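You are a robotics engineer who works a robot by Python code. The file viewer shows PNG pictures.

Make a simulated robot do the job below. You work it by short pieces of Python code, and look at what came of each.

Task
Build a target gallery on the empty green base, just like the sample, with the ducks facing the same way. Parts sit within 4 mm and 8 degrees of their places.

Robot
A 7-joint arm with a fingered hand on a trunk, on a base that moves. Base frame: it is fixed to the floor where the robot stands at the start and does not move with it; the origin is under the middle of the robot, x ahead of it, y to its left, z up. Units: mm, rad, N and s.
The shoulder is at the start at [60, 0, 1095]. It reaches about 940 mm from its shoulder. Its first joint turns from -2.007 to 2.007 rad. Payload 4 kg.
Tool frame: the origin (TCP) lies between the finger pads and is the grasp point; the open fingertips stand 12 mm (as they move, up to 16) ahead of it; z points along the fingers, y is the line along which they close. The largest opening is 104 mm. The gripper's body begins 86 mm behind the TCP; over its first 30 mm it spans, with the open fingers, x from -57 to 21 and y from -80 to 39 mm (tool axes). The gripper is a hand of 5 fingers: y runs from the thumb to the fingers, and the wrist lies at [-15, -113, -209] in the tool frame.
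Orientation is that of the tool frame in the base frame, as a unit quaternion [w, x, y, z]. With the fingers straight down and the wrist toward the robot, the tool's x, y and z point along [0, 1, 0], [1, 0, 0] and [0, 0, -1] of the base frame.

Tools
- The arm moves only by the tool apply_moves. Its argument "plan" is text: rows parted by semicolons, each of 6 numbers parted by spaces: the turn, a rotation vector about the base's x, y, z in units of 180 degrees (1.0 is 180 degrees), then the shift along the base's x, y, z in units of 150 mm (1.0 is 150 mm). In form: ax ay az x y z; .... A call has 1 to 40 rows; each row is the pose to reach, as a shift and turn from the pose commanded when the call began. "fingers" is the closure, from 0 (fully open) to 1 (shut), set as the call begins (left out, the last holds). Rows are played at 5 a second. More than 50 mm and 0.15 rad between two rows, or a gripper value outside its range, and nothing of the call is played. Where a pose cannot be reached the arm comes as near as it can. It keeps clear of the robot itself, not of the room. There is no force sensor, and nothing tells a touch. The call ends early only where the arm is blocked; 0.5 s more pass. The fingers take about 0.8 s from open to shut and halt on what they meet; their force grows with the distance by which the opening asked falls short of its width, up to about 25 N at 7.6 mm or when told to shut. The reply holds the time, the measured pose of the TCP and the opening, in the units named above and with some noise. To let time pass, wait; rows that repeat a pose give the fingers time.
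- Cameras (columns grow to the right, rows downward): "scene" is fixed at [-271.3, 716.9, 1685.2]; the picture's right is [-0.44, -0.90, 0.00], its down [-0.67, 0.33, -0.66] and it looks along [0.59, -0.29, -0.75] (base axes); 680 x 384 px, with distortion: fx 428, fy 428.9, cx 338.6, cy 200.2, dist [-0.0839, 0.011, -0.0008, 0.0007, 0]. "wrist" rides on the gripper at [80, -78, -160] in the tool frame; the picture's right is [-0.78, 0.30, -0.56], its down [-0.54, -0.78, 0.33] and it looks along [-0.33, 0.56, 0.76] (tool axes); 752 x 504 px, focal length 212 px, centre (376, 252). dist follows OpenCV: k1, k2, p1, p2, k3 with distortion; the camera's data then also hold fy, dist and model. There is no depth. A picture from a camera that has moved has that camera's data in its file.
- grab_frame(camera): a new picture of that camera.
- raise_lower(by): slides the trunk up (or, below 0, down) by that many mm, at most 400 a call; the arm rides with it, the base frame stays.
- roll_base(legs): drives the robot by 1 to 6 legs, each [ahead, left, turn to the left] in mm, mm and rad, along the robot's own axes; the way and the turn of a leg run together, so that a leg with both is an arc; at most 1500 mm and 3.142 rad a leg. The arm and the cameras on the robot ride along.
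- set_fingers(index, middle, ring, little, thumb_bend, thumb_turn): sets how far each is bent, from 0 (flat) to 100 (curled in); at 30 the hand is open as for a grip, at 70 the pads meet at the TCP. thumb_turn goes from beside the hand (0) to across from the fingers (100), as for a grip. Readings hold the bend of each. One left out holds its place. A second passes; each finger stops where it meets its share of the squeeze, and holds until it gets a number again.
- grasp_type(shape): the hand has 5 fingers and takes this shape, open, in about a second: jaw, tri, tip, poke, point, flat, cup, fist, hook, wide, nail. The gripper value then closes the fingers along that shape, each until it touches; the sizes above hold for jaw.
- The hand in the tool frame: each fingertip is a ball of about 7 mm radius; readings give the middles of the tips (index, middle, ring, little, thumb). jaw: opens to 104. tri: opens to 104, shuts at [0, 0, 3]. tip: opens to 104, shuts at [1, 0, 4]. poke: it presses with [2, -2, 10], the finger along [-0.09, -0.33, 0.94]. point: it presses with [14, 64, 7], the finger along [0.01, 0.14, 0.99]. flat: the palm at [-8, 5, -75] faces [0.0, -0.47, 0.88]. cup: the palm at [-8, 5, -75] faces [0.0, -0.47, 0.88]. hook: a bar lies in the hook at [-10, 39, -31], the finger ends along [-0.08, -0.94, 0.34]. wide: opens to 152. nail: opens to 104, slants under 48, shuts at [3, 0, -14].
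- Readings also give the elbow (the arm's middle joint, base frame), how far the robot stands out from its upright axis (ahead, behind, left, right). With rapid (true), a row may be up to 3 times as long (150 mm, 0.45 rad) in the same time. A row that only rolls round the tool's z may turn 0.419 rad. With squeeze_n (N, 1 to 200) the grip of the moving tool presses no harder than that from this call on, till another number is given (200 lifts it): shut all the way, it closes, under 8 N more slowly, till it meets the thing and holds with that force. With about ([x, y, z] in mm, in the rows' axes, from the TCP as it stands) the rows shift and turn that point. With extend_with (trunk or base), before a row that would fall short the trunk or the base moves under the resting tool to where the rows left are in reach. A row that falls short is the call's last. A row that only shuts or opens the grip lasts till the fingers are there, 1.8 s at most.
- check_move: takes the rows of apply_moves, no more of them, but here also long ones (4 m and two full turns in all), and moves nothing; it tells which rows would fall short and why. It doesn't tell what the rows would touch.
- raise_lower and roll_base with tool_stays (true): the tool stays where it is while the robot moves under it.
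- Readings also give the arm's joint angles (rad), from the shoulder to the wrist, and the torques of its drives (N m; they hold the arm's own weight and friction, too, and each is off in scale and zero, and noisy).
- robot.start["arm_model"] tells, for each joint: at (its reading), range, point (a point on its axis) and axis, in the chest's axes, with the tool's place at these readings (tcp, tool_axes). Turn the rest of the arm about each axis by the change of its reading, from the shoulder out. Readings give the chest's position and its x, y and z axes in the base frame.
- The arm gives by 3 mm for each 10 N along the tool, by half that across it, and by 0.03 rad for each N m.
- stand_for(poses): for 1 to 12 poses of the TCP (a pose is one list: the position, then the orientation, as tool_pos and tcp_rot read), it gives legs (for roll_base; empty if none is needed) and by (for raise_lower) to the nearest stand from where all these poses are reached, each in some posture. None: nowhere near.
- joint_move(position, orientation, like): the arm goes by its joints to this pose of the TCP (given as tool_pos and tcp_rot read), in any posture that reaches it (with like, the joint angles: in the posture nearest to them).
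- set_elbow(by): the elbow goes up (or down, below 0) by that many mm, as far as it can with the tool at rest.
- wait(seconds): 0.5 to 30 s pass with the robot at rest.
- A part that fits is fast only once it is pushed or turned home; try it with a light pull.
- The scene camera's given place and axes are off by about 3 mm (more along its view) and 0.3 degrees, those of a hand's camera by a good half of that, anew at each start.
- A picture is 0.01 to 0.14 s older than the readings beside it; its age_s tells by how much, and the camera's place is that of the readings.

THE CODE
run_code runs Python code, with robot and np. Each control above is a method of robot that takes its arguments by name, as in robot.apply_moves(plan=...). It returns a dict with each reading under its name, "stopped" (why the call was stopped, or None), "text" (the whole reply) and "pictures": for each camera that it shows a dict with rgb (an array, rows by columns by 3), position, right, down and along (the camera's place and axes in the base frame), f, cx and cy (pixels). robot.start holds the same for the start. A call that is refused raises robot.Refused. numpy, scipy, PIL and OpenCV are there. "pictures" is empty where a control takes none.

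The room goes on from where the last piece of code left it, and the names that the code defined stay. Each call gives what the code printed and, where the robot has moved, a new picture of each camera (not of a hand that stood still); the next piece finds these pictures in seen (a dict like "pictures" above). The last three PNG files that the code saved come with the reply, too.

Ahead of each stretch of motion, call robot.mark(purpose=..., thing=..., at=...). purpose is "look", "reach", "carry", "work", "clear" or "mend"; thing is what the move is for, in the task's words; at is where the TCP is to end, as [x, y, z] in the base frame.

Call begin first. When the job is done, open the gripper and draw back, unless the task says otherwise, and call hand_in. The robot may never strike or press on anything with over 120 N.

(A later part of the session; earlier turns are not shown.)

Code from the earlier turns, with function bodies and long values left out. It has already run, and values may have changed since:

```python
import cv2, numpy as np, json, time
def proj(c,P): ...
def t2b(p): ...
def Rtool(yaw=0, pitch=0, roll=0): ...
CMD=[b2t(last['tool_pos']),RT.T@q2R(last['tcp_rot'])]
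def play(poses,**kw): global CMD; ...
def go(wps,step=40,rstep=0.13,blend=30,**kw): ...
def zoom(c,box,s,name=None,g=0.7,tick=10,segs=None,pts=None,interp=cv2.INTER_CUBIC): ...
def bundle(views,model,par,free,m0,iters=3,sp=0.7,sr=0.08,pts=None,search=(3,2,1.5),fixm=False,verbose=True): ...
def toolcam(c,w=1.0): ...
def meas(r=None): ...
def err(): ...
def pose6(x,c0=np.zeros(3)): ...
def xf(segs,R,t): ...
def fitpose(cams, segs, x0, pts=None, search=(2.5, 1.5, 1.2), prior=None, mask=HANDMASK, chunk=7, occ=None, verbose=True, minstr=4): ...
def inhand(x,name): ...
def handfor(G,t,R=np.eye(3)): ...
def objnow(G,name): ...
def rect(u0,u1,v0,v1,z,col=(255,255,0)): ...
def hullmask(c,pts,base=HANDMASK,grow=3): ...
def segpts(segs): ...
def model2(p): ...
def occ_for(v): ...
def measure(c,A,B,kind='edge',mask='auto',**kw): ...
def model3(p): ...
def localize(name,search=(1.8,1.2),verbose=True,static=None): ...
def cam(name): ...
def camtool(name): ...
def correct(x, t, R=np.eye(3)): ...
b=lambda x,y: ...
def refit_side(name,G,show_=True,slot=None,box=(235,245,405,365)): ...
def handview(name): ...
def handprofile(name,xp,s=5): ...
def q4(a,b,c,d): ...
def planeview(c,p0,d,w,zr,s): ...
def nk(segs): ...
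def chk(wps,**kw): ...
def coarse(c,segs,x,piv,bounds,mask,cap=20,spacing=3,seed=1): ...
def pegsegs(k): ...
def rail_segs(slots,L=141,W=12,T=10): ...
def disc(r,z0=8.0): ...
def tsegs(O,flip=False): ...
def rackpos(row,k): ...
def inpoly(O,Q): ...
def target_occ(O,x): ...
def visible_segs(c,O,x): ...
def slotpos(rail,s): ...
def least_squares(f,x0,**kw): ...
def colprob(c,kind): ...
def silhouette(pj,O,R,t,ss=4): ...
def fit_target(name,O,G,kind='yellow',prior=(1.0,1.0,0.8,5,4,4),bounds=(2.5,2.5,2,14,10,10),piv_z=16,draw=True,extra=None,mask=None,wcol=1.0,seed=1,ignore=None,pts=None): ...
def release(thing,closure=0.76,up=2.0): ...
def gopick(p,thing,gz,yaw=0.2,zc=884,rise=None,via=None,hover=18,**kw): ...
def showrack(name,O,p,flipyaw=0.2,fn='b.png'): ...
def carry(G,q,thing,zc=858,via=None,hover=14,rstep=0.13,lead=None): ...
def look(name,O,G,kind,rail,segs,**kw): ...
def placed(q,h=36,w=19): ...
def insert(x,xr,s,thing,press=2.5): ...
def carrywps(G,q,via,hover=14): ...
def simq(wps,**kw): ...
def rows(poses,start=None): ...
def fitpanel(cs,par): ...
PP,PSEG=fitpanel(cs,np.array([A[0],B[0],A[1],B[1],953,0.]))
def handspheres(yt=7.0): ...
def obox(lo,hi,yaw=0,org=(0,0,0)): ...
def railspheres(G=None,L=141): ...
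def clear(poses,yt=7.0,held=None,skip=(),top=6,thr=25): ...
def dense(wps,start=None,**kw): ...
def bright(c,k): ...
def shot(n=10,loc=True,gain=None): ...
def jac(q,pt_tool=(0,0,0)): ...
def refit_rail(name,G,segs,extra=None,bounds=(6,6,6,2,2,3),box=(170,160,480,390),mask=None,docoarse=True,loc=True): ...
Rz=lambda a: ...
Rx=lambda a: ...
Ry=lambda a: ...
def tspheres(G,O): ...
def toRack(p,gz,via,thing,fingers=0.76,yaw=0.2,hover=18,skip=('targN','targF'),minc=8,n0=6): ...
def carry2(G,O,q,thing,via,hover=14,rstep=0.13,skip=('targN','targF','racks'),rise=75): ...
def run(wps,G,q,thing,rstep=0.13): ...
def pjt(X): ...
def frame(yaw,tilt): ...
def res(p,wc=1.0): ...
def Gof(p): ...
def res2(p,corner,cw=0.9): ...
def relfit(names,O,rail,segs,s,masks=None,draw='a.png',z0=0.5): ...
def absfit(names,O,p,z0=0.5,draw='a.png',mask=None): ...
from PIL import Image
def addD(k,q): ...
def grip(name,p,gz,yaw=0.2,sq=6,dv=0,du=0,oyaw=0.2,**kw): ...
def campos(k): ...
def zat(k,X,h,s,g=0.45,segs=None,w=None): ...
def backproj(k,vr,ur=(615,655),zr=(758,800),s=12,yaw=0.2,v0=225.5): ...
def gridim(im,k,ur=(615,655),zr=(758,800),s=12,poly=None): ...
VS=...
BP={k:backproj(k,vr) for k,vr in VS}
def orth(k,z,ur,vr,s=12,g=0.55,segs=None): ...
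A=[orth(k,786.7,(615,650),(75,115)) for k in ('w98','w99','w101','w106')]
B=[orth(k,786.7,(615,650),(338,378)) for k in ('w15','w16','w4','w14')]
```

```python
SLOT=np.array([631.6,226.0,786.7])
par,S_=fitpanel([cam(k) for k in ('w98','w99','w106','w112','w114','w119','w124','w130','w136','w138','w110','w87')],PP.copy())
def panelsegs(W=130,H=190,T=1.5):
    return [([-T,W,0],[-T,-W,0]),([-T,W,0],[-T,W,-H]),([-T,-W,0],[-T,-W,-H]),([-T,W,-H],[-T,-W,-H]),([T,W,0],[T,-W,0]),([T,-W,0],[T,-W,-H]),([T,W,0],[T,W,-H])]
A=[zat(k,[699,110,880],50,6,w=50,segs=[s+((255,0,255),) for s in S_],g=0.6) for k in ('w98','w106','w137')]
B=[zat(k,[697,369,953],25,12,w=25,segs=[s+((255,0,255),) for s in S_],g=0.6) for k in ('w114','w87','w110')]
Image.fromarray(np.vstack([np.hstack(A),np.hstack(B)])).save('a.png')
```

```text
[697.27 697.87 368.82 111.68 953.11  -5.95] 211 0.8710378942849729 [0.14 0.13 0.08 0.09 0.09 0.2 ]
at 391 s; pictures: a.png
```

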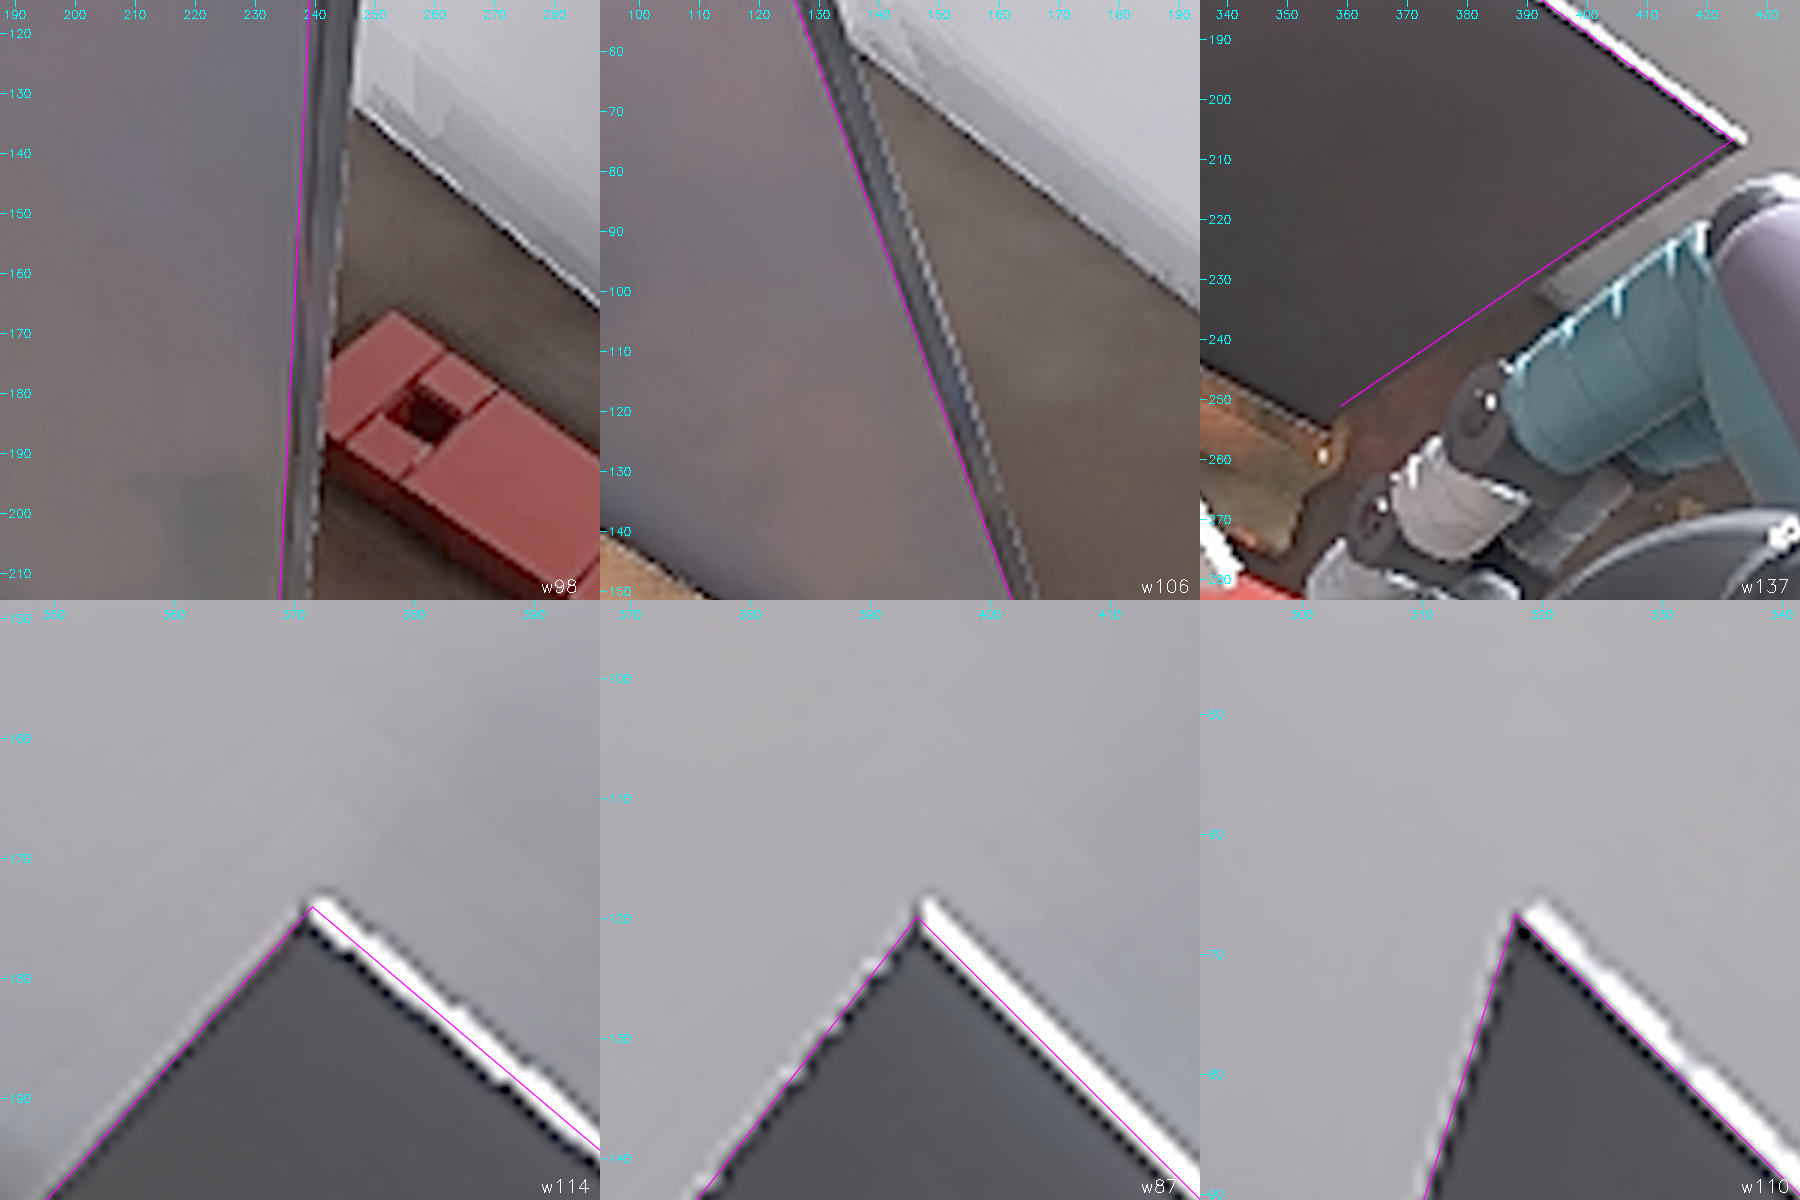

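```python
pg=np.array([699.8,239.2,941.0]); Rg=Rtool(0.0)
wps=[(CMD[0]+[1,2,42],None,20),(np.array([672,225,982.]),Rg,30),(np.array([700.5,239.2,977.]),Rg,16),(np.array([701,239.2,959.]),Rg,12)]
D_=dense(wps,blend=18)
clear(D_[3:],20.5,thr=30); print(chk(wps,blend=18))
clear([(pg,Rg),(pg+[0,0,40],Rg)],20.5,thr=30)
clear([(np.array([632.5,226,941.]),Rg)],20.5,thr=30)
print(chk(wps+[(pg,Rg),(pg+[0,0,42],Rg),(np.array([632.5,226,983.]),Rg),(np.array([632.5,226,939.]),Rg)],blend=18))
```

```text
panel (6.6, 'thumb', [701, 239, 959])
    m5 (8.6, 'thumb', [593, 139, 944])
    sill (16.9, 'finger', [701, 239, 962])
    m4 (22.4, 'thumb', [593, 139, 944])
True
    panel (6.8, 'finger', [700, 239, 941])
    sill (18.0, 'finger', [700, 239, 981])
    m3 (11.1, 'thumb', [632, 226, 941])
    panel (20.7, 'finger', [632, 226, 941])
    m4 (27.1, 'thumb', [632, 226, 941])
    m2 (27.4, 'thumb', [632, 226, 941])
True
at 391 s; pictures: scene, wrist
```

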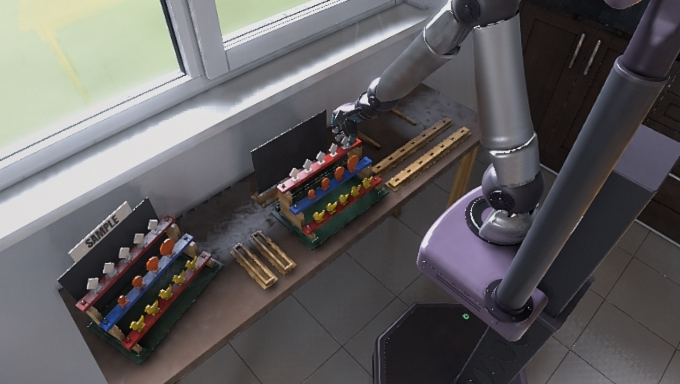

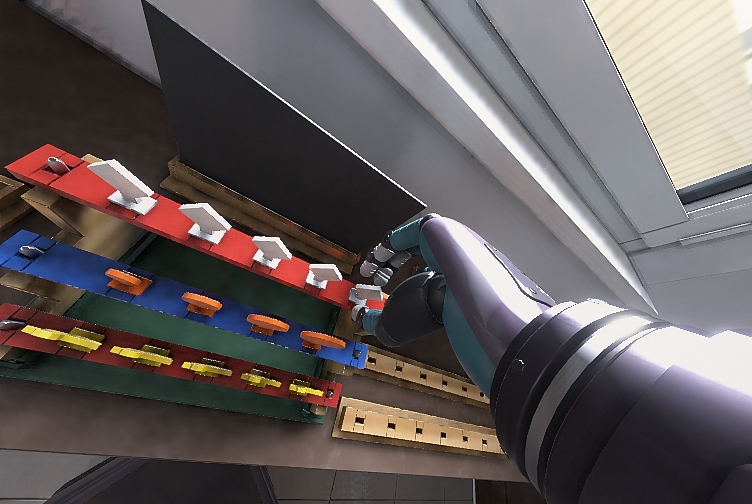

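```python
robot.mark(purpose='reach',thing='black back panel',at=t2b(pg).tolist())
r=go(wps,blend=18); print(r['fingertips'])
n=shot(); c=cam(n)
PS=panelsegs()
xp0=np.array([698.3,239.2,953.2,0,-1.5,-0.1])
zoom(c,(130,60,560,400),3.5,'a.png',segs=nk(xf(PS,*pose6(xp0))),g=0.6)
```

```text
t 394.1 stop None | tcp(t) [700.57 239.33 960.4 ] ypr [ 0.13 -0.16 -0.02] w 24.2 | q [-0.319, 0.586, -0.171, 1.663, -0.126, 0.269, 0.325] elbow [ 312.  191. 1387.]
   err [-0.43  0.13  1.4 ] [0.02 0.16 0.13] rows 11 torq [0.08, -17.39, -1.68, -6.3, -0.14, -0.93, 0.04]
[[8.1, 20.0, 3.8], [-8.7, 20.0, 4.0], [-24.7, -7.7, -56.2], [-36.4, -8.2, -61.9], [0.4, -21.4, 2.8]]
loc w139 [-0.19 -0.15 -0.04] [-0.02  0.02 -0.04] 22
at 394 s; pictures: scene, wrist, a.png
```

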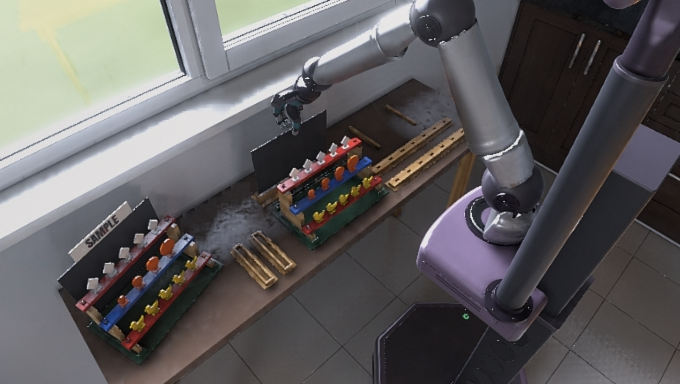

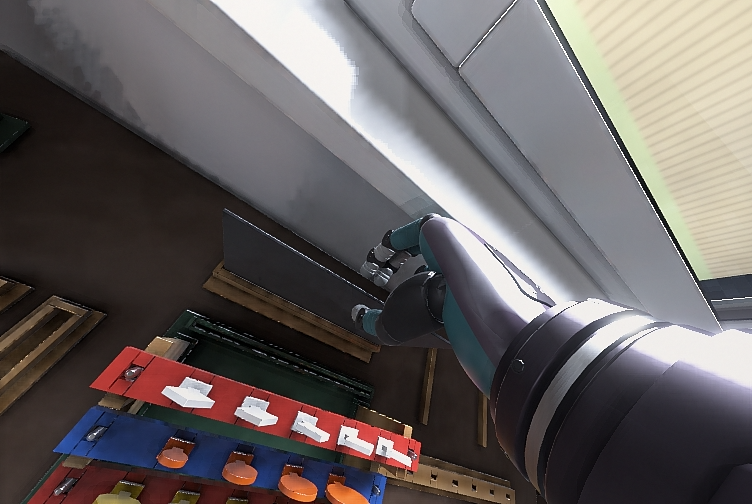

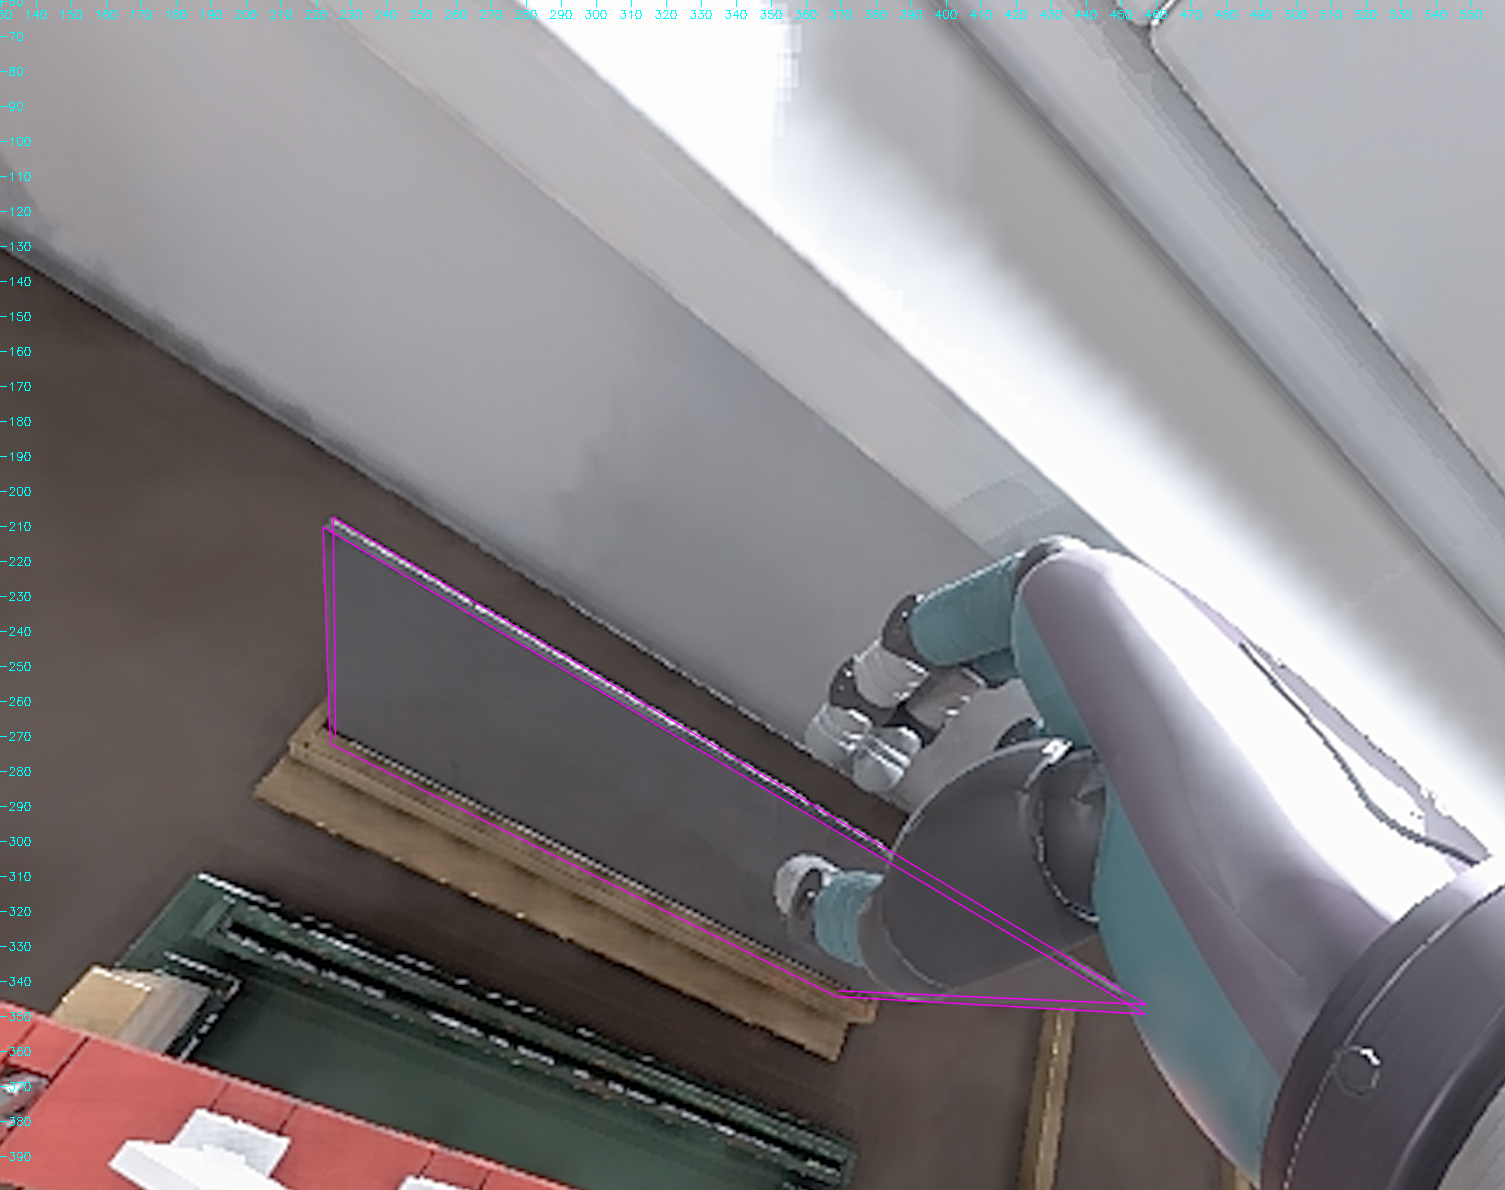

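```python
P,Rh=camtool(n); d=np.array([699.8,239.2,940.8])-P; print(d)
go([(CMD[0]+d*[1,1,0.6],None,8),(CMD[0]+d,None,6)],blend=2)
npre=shot(n=16)
r=play([(CMD[0],CMD[1])],fingers=1.0,squeeze_n=12); print(r['fingertips'],r['bend'])
n=shot(n=16); c=cam(n)
zoom(c,(170,170,480,380),5,'a.png',segs=nk(xf(PS,*pose6(xp0))),g=0.5)
```

```text
[ -0.42   0.14 -19.44]
t 395.3 stop None | tcp(t) [700.1  239.15 940.9 ] ypr [ 0.13 -0.07 -0.09] w 24.2 | q [-0.326, 0.62, -0.178, 1.677, -0.126, 0.222, 0.335] elbow [ 320.  196. 1380.]
   err [-0.47 -0.18  1.34] [0.09 0.07 0.13] rows 4 torq [0.96, -17.63, -1.4, -6.13, -0.07, -0.92, 0.0]
loc w140 [-0.36 -0.28 -0.01] [-0.04  0.04 -0.06] 18
t 397.0 stop None | tcp(t) [700.13 239.25 940.8 ] ypr [ 0.13 -0.07 -0.09] w 0.0 | q [-0.326, 0.62, -0.178, 1.677, -0.126, 0.222, 0.333] elbow [ 320.  196. 1380.]
   err [-0.44 -0.09  1.24] [0.09 0.07 0.13] rows 1 torq [0.45, -18.6, -1.61, -6.39, -0.11, -0.78, 0.0]
[[7.7, 6.5, 3.6], [-9.3, 6.6, 4.2], [-25.2, -7.5, -58.1], [-36.8, -8.7, -65.3], [-0.1, -6.1, 2.9]] [70.0, 70.0, 97.0, 98.0, 70.0, 100.0]
loc w141 [-0.33 -0.31 -0.02] [-0.04  0.04 -0.05] 18
at 397 s; pictures: scene, wrist, a.png
```

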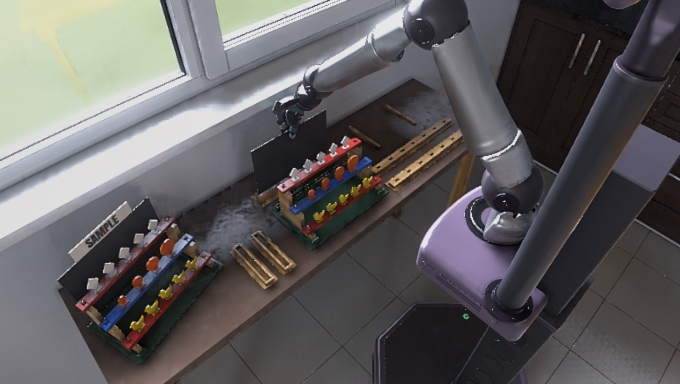

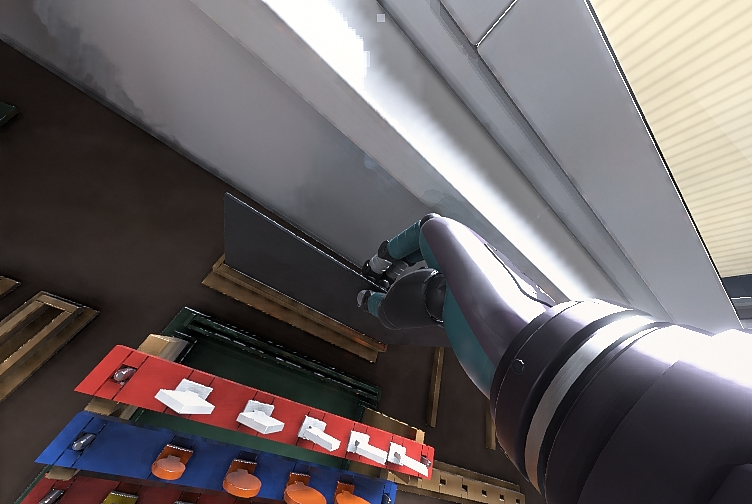

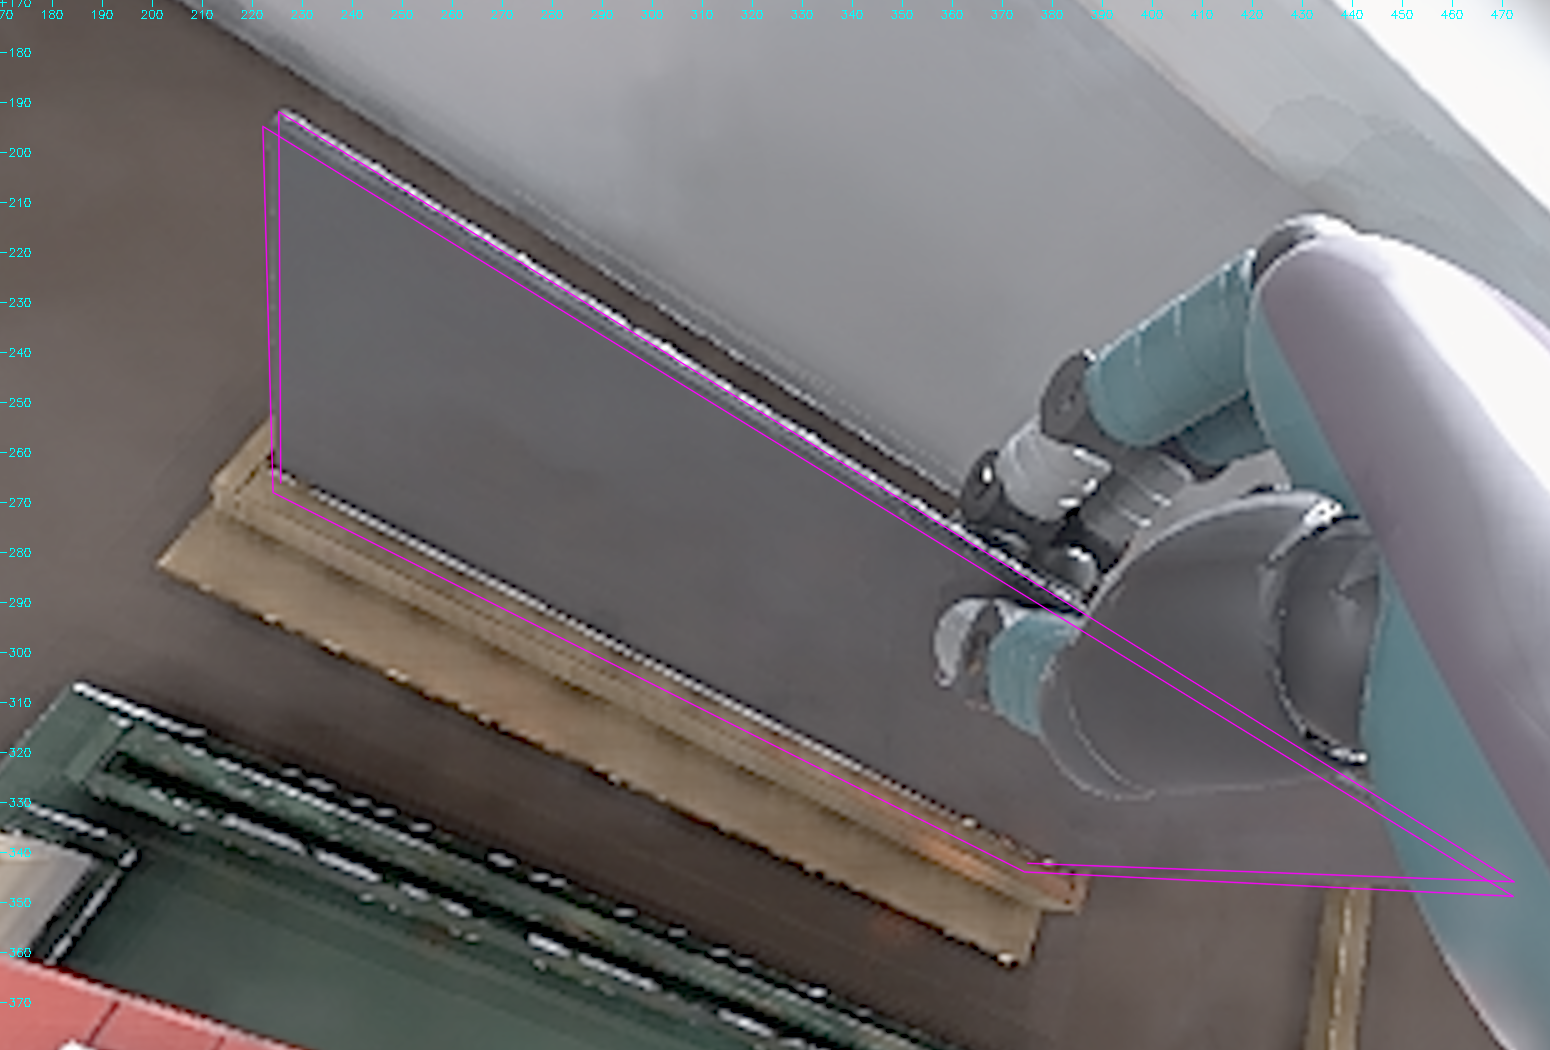

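```python
G=inhand(xp0+[0.8,0,0,0,0.3,0],n); print(G[1])
robot.mark(purpose='carry',thing='black back panel',at=t2b(np.array([632.5,226,941.])).tolist())
P0=CMD[0].copy()
r=play([(P0+[-0.02*dz,0,dz],CMD[1]) for dz in (2,5,10,17,25,33,40,44)]); print(r['fingertips'],r['bend'])
n=shot(n=16); c=cam(n); x=objnow(G,n); print(x)
zoom(c,(170,170,480,380),5,'a.png',segs=nk(xf(PS,*pose6(x))),g=0.5); zoom(c,(170,170,480,380),5,'b.png',g=0.5)
```

```text
[  0.48  -0.47 -12.43]
t 399.0 stop None | tcp(t) [697.82 239.53 983.4 ] ypr [ 0.13 -0.07 -0.09] w 0.0 | q [-0.319, 0.541, -0.168, 1.651, -0.122, 0.325, 0.316] elbow [ 301.  186. 1395.]
   err [-1.88  0.19 -0.16] [0.09 0.07 0.13] rows 8 torq [0.36, -17.82, -1.21, -7.08, -0.11, -0.76, -0.03]
[[8.5, 5.2, 3.9], [-9.0, 3.3, 2.9], [-25.0, -5.2, -63.9], [-37.1, -4.4, -70.7], [-0.1, -2.1, 2.6]] [70.0, 71.0, 100.0, 100.0, 70.0, 100.0]
loc w142 [-0.05 -0.06 -0.07] [-0.01  0.   -0.05] 27
[697.56 239.81 995.81   0.03  -1.25  -0.1 ]
at 399 s; pictures: scene, wrist, a.png, b.png
```

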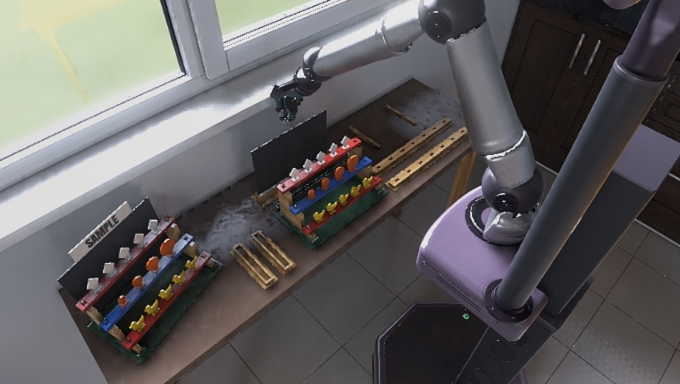

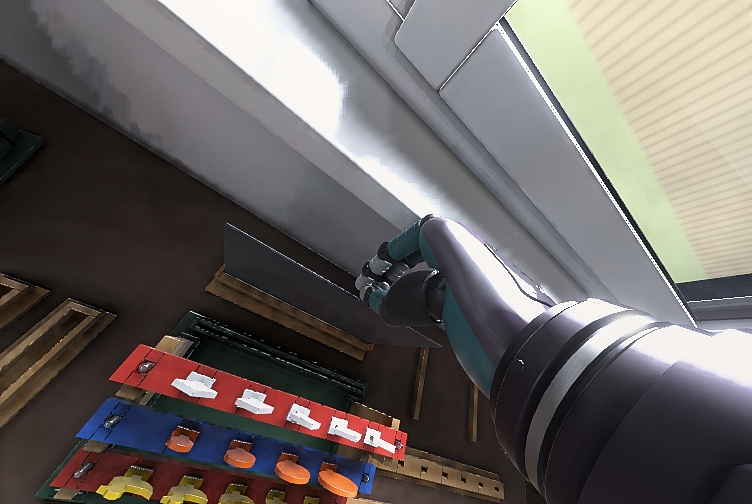

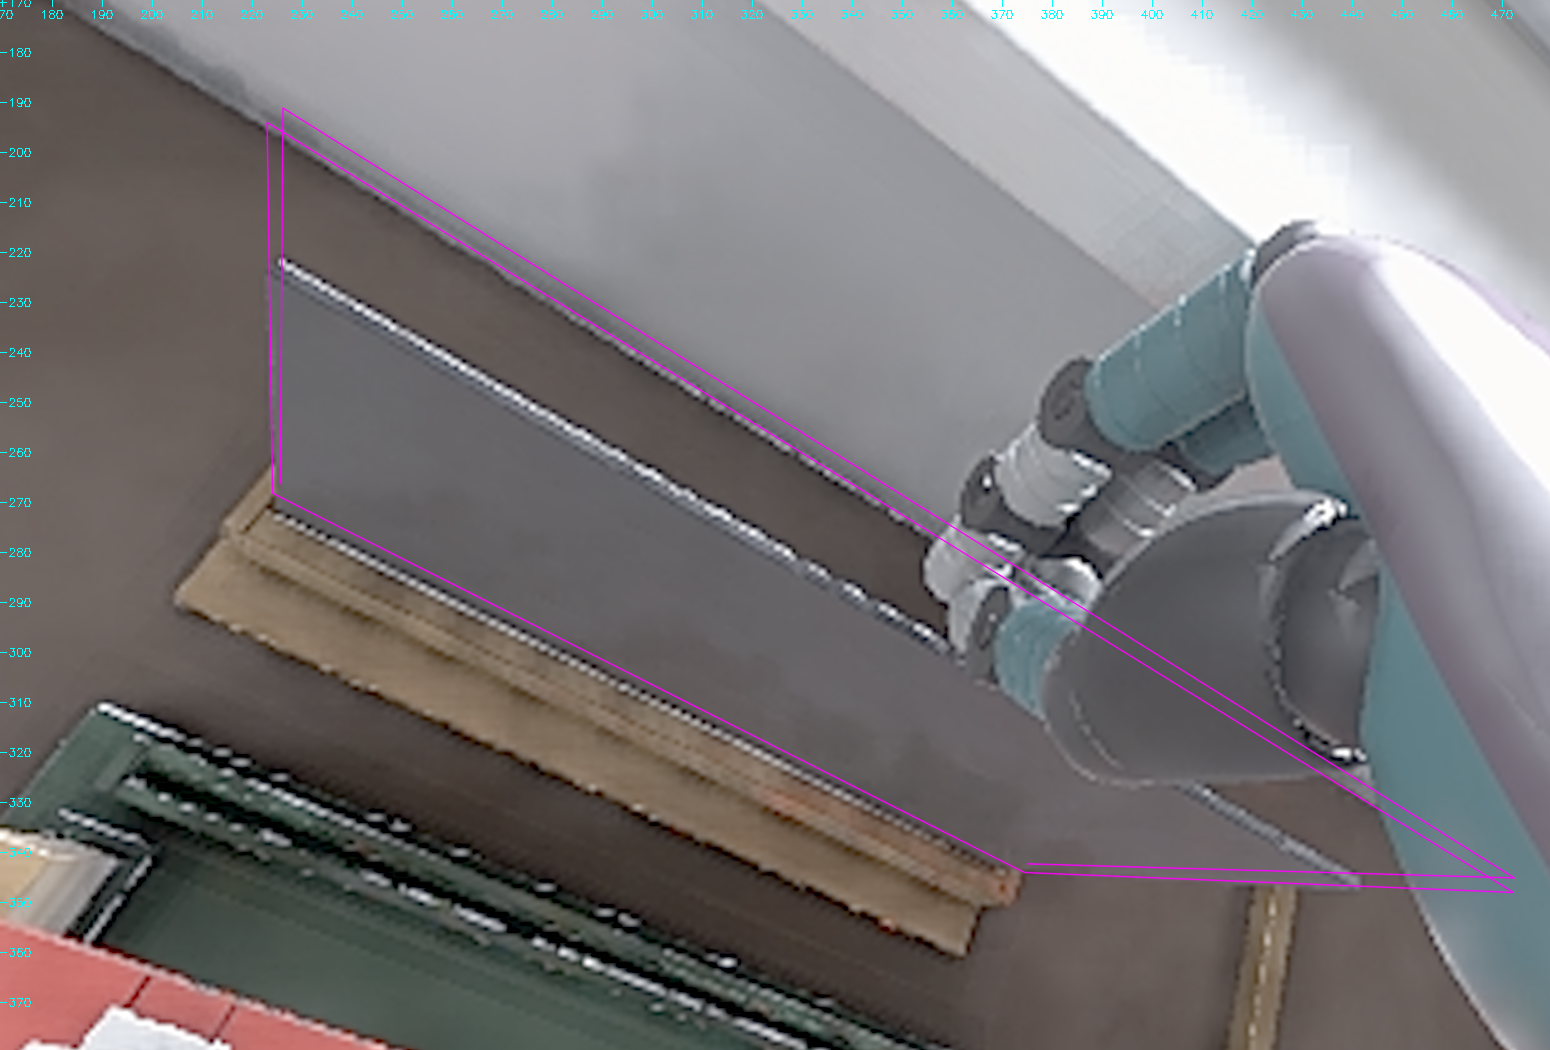

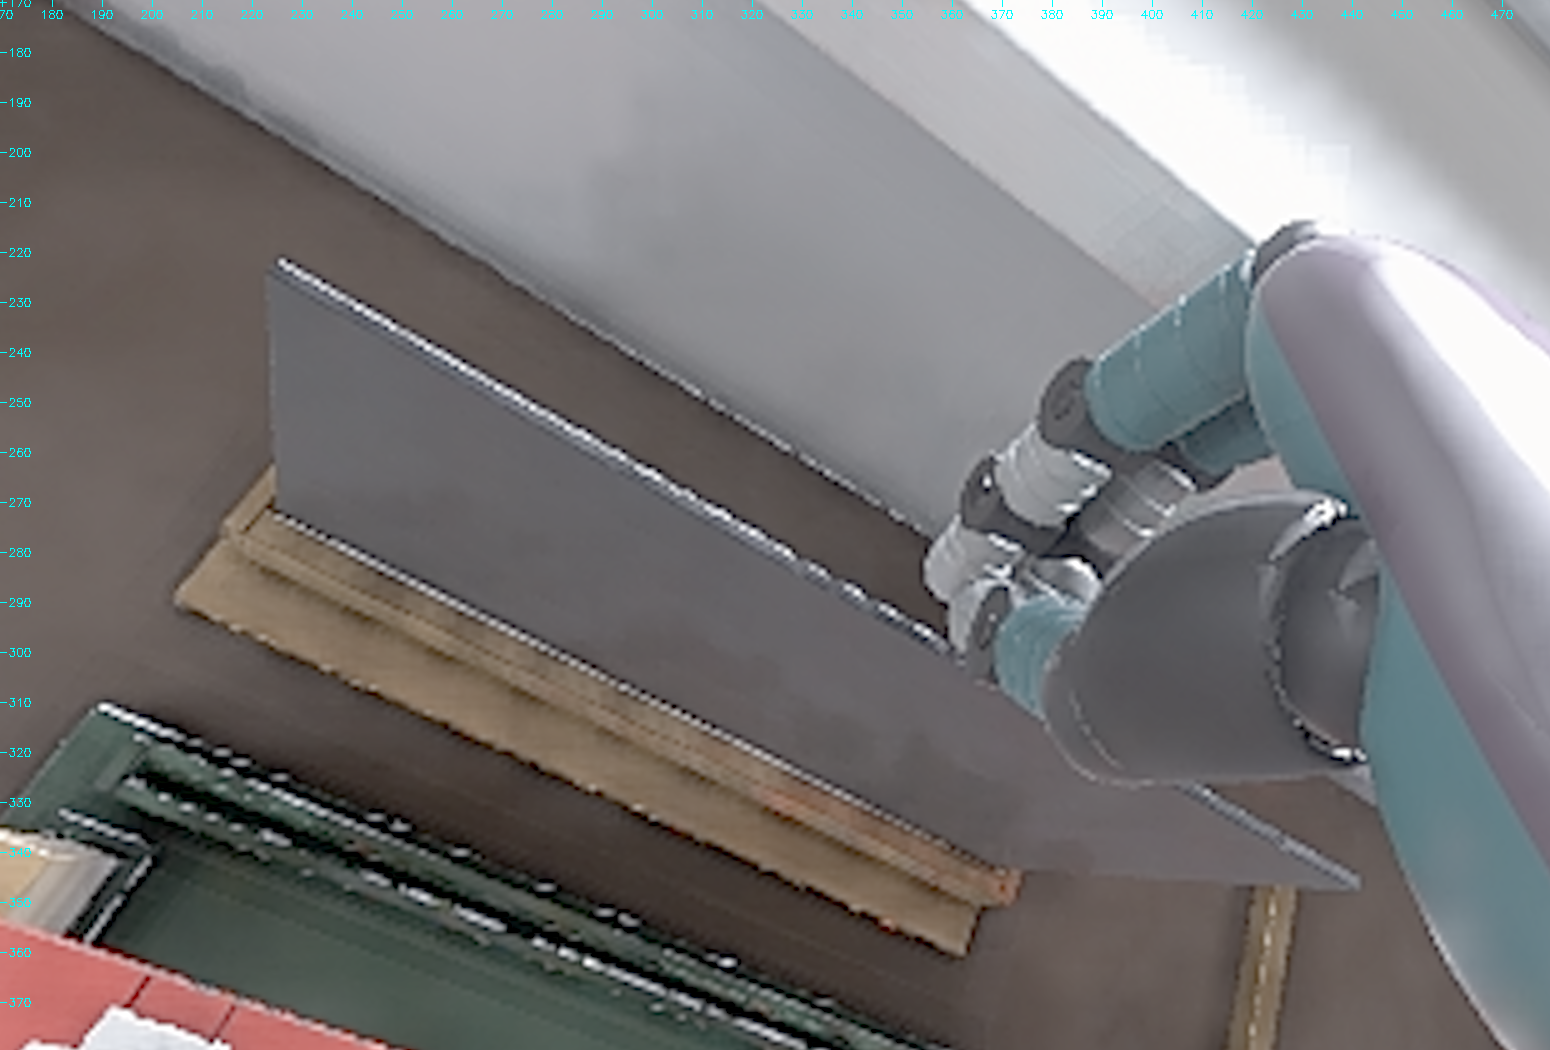

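```python
PS2=[([-1.3,130,-2],[-1.3,130,-158]),([1.3,128,0],[1.3,-128,0],'edge'),([-1.3,-130,-2],[-1.3,-130,-158])]
for k in ('w139','w140','w141','w142'):
    c=cam(k)
    # bright back top edge: find the ridge of brightness, and give it as depth at z=953.2
    out=[]
    for v in (350,320,290):
        us=np.arange(690,710,0.1); pr=0
        for dv in np.arange(-10,10.1,1):
            uv=proj(c,t2b(np.stack([us,np.full_like(us,v+dv),np.full_like(us,953.2)],-1))).astype(np.float32)
            pr=pr+cv2.remap(c['f32'].astype(np.float32).mean(2),uv[None,:,0],uv[None,:,1],cv2.INTER_CUBIC)[0]
        out.append(round(us[pr.argmax()],1))
    print(k,out)
VS=[('w98',(112,125)),('w101',(112,122)),('w105',(112,122)),('w106',(115,135)),('w141',(300,350)),('w142',(300,350)),('w114',(300,350)),('w137',(300,350))]
ur=(680,720); zr=(758,800)
A=[gridim(backproj(k,vr,ur=ur,zr=zr,yaw=0),k,ur=ur,zr=zr) for k,vr in VS]
Image.fromarray(np.vstack([np.hstack(A[:4]),np.hstack(A[4:])])).save('a.png')
A=[zat(k,[702,108,790],45,7,w=45,g=0.6) for k in ('w98','w101','w106')]
Image.fromarray(np.hstack(A)).save('b.png')
```

```text
w139 [np.float64(699.4), np.float64(699.5), np.float64(699.6)]
w140 [np.float64(699.6), np.float64(699.7), np.float64(699.8)]
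w141 [np.float64(700.4), np.float64(700.4), np.float64(700.5)]
w142 [np.float64(698.0), np.float64(698.1), np.float64(698.1)]
at 399 s; pictures: a.png, b.png
```

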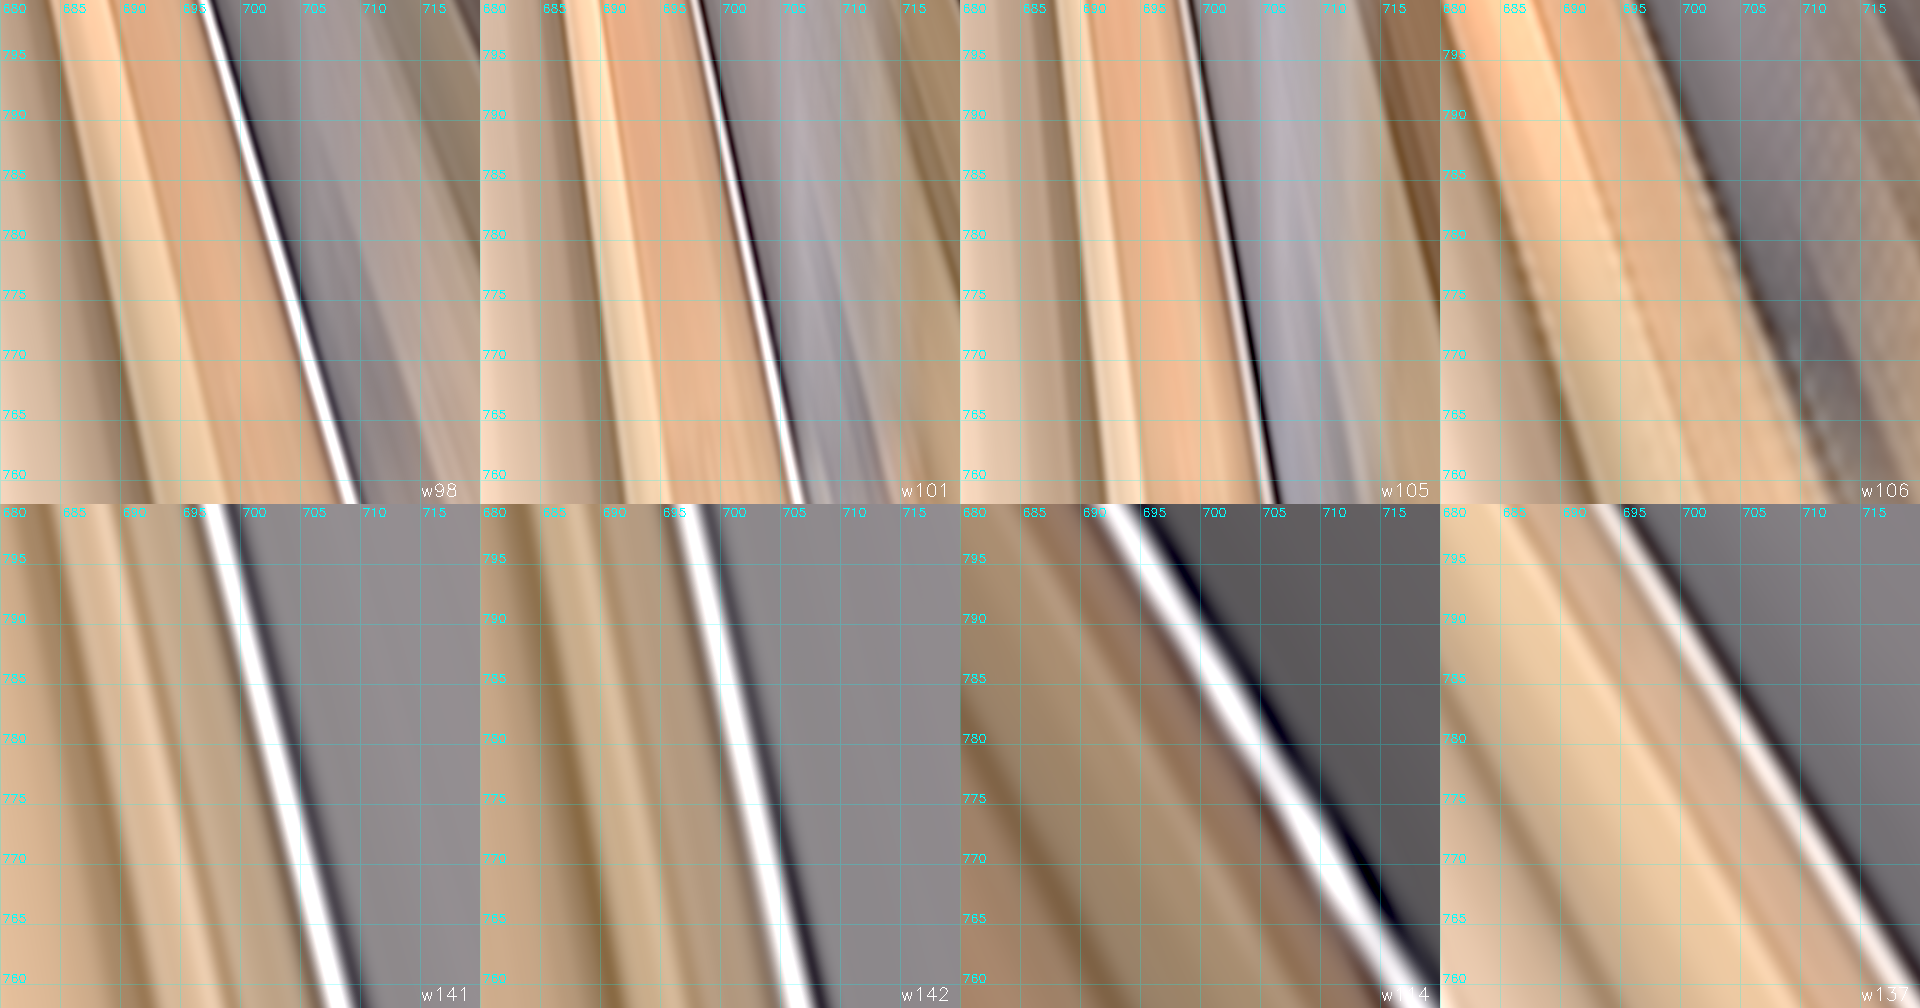

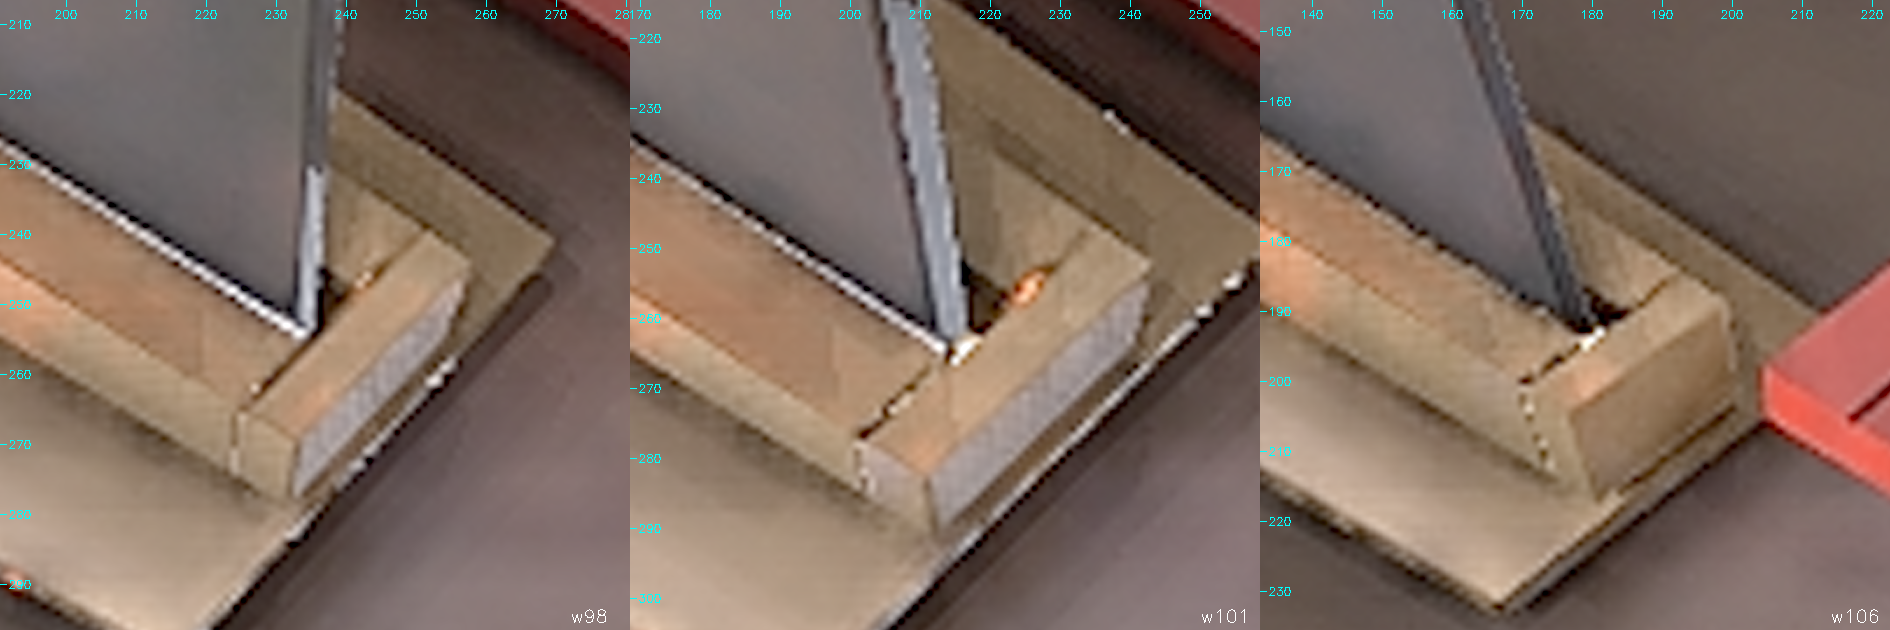

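```python
robot.mark(purpose='mend',thing='black back panel',at=t2b(np.array([700.5,239.2,940.])).tolist())
r=go([(np.array([700.8,239.3,970.]),None,9),(np.array([700.9,239.3,938.6]),None,10)],blend=2,fingers=0.78); print(r['fingertips'])
r=play([(CMD[0],CMD[1])],fingers=1.0,squeeze_n=25); print(r['fingertips'],r['bend'])
n=shot(n=16); c=cam(n)
def topu(k,z):
    c=cam(k); out=[]
    for v in (350,320,290):
        us=np.arange(camtool(k)[0][0]-15,camtool(k)[0][0]+15,0.1); pr=0
        for dv in np.arange(-10,10.1,1):
            uv=proj(c,t2b(np.stack([us,np.full_like(us,v+dv),np.full_like(us,z)],-1))).astype(np.float32)
            pr=pr+cv2.remap(c['f32'].astype(np.float32).mean(2),uv[None,:,0],uv[None,:,1],cv2.INTER_CUBIC)[0]
        out.append(float(round(us[pr.argmax()],1)))
    return out
print(topu(n,953.2))
zoom(c,(170,170,480,380),5,'a.png',segs=nk(xf(PS,*pose6(xp0))),g=0.5)
```

```text
t 400.8 stop None | tcp(t) [698.61 239.4  937.2 ] ypr [ 0.13 -0.16 -0.02] w 21.6 | q [-0.332, 0.623, -0.183, 1.679, -0.122, 0.218, 0.337] elbow [ 322.  197. 1382.]
   err [-2.29  0.1  -1.4 ] [0.02 0.16 0.13] rows 6 torq [0.12, -17.72, -1.8, -6.54, -0.08, -0.86, 0.04]
[[9.0, 18.2, 3.3], [-8.9, 19.0, 3.8], [-24.9, -6.9, -55.2], [-36.3, -7.9, -62.1], [-0.2, -18.2, 3.1]]
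t 402.3 stop None | tcp(t) [698.81 239.02 936.8 ] ypr [-0.13 -0.25  0.04] w 0.2 | q [-0.335, 0.625, -0.187, 1.679, -0.122, 0.216, 0.339] elbow [ 322.  197. 1382.]
   err [-2.09 -0.28 -1.8 ] [-0.04  0.25 -0.13] rows 1 torq [-0.15, -18.3, -1.58, -6.72, -0.08, -1.08, 0.03]
[[11.1, 4.8, 3.7], [-11.2, 6.1, 3.0], [-25.2, -6.6, -58.0], [-36.4, -8.2, -65.2], [1.0, -6.4, 3.3]] [70.0, 71.0, 97.0, 98.0, 70.0, 100.0]
loc w143 [ 0.1   0.17 -0.02] [ 0.02 -0.01  0.  ] 18
[697.9, 698.0, 698.0]
at 402 s; pictures: scene, wrist, a.png
```

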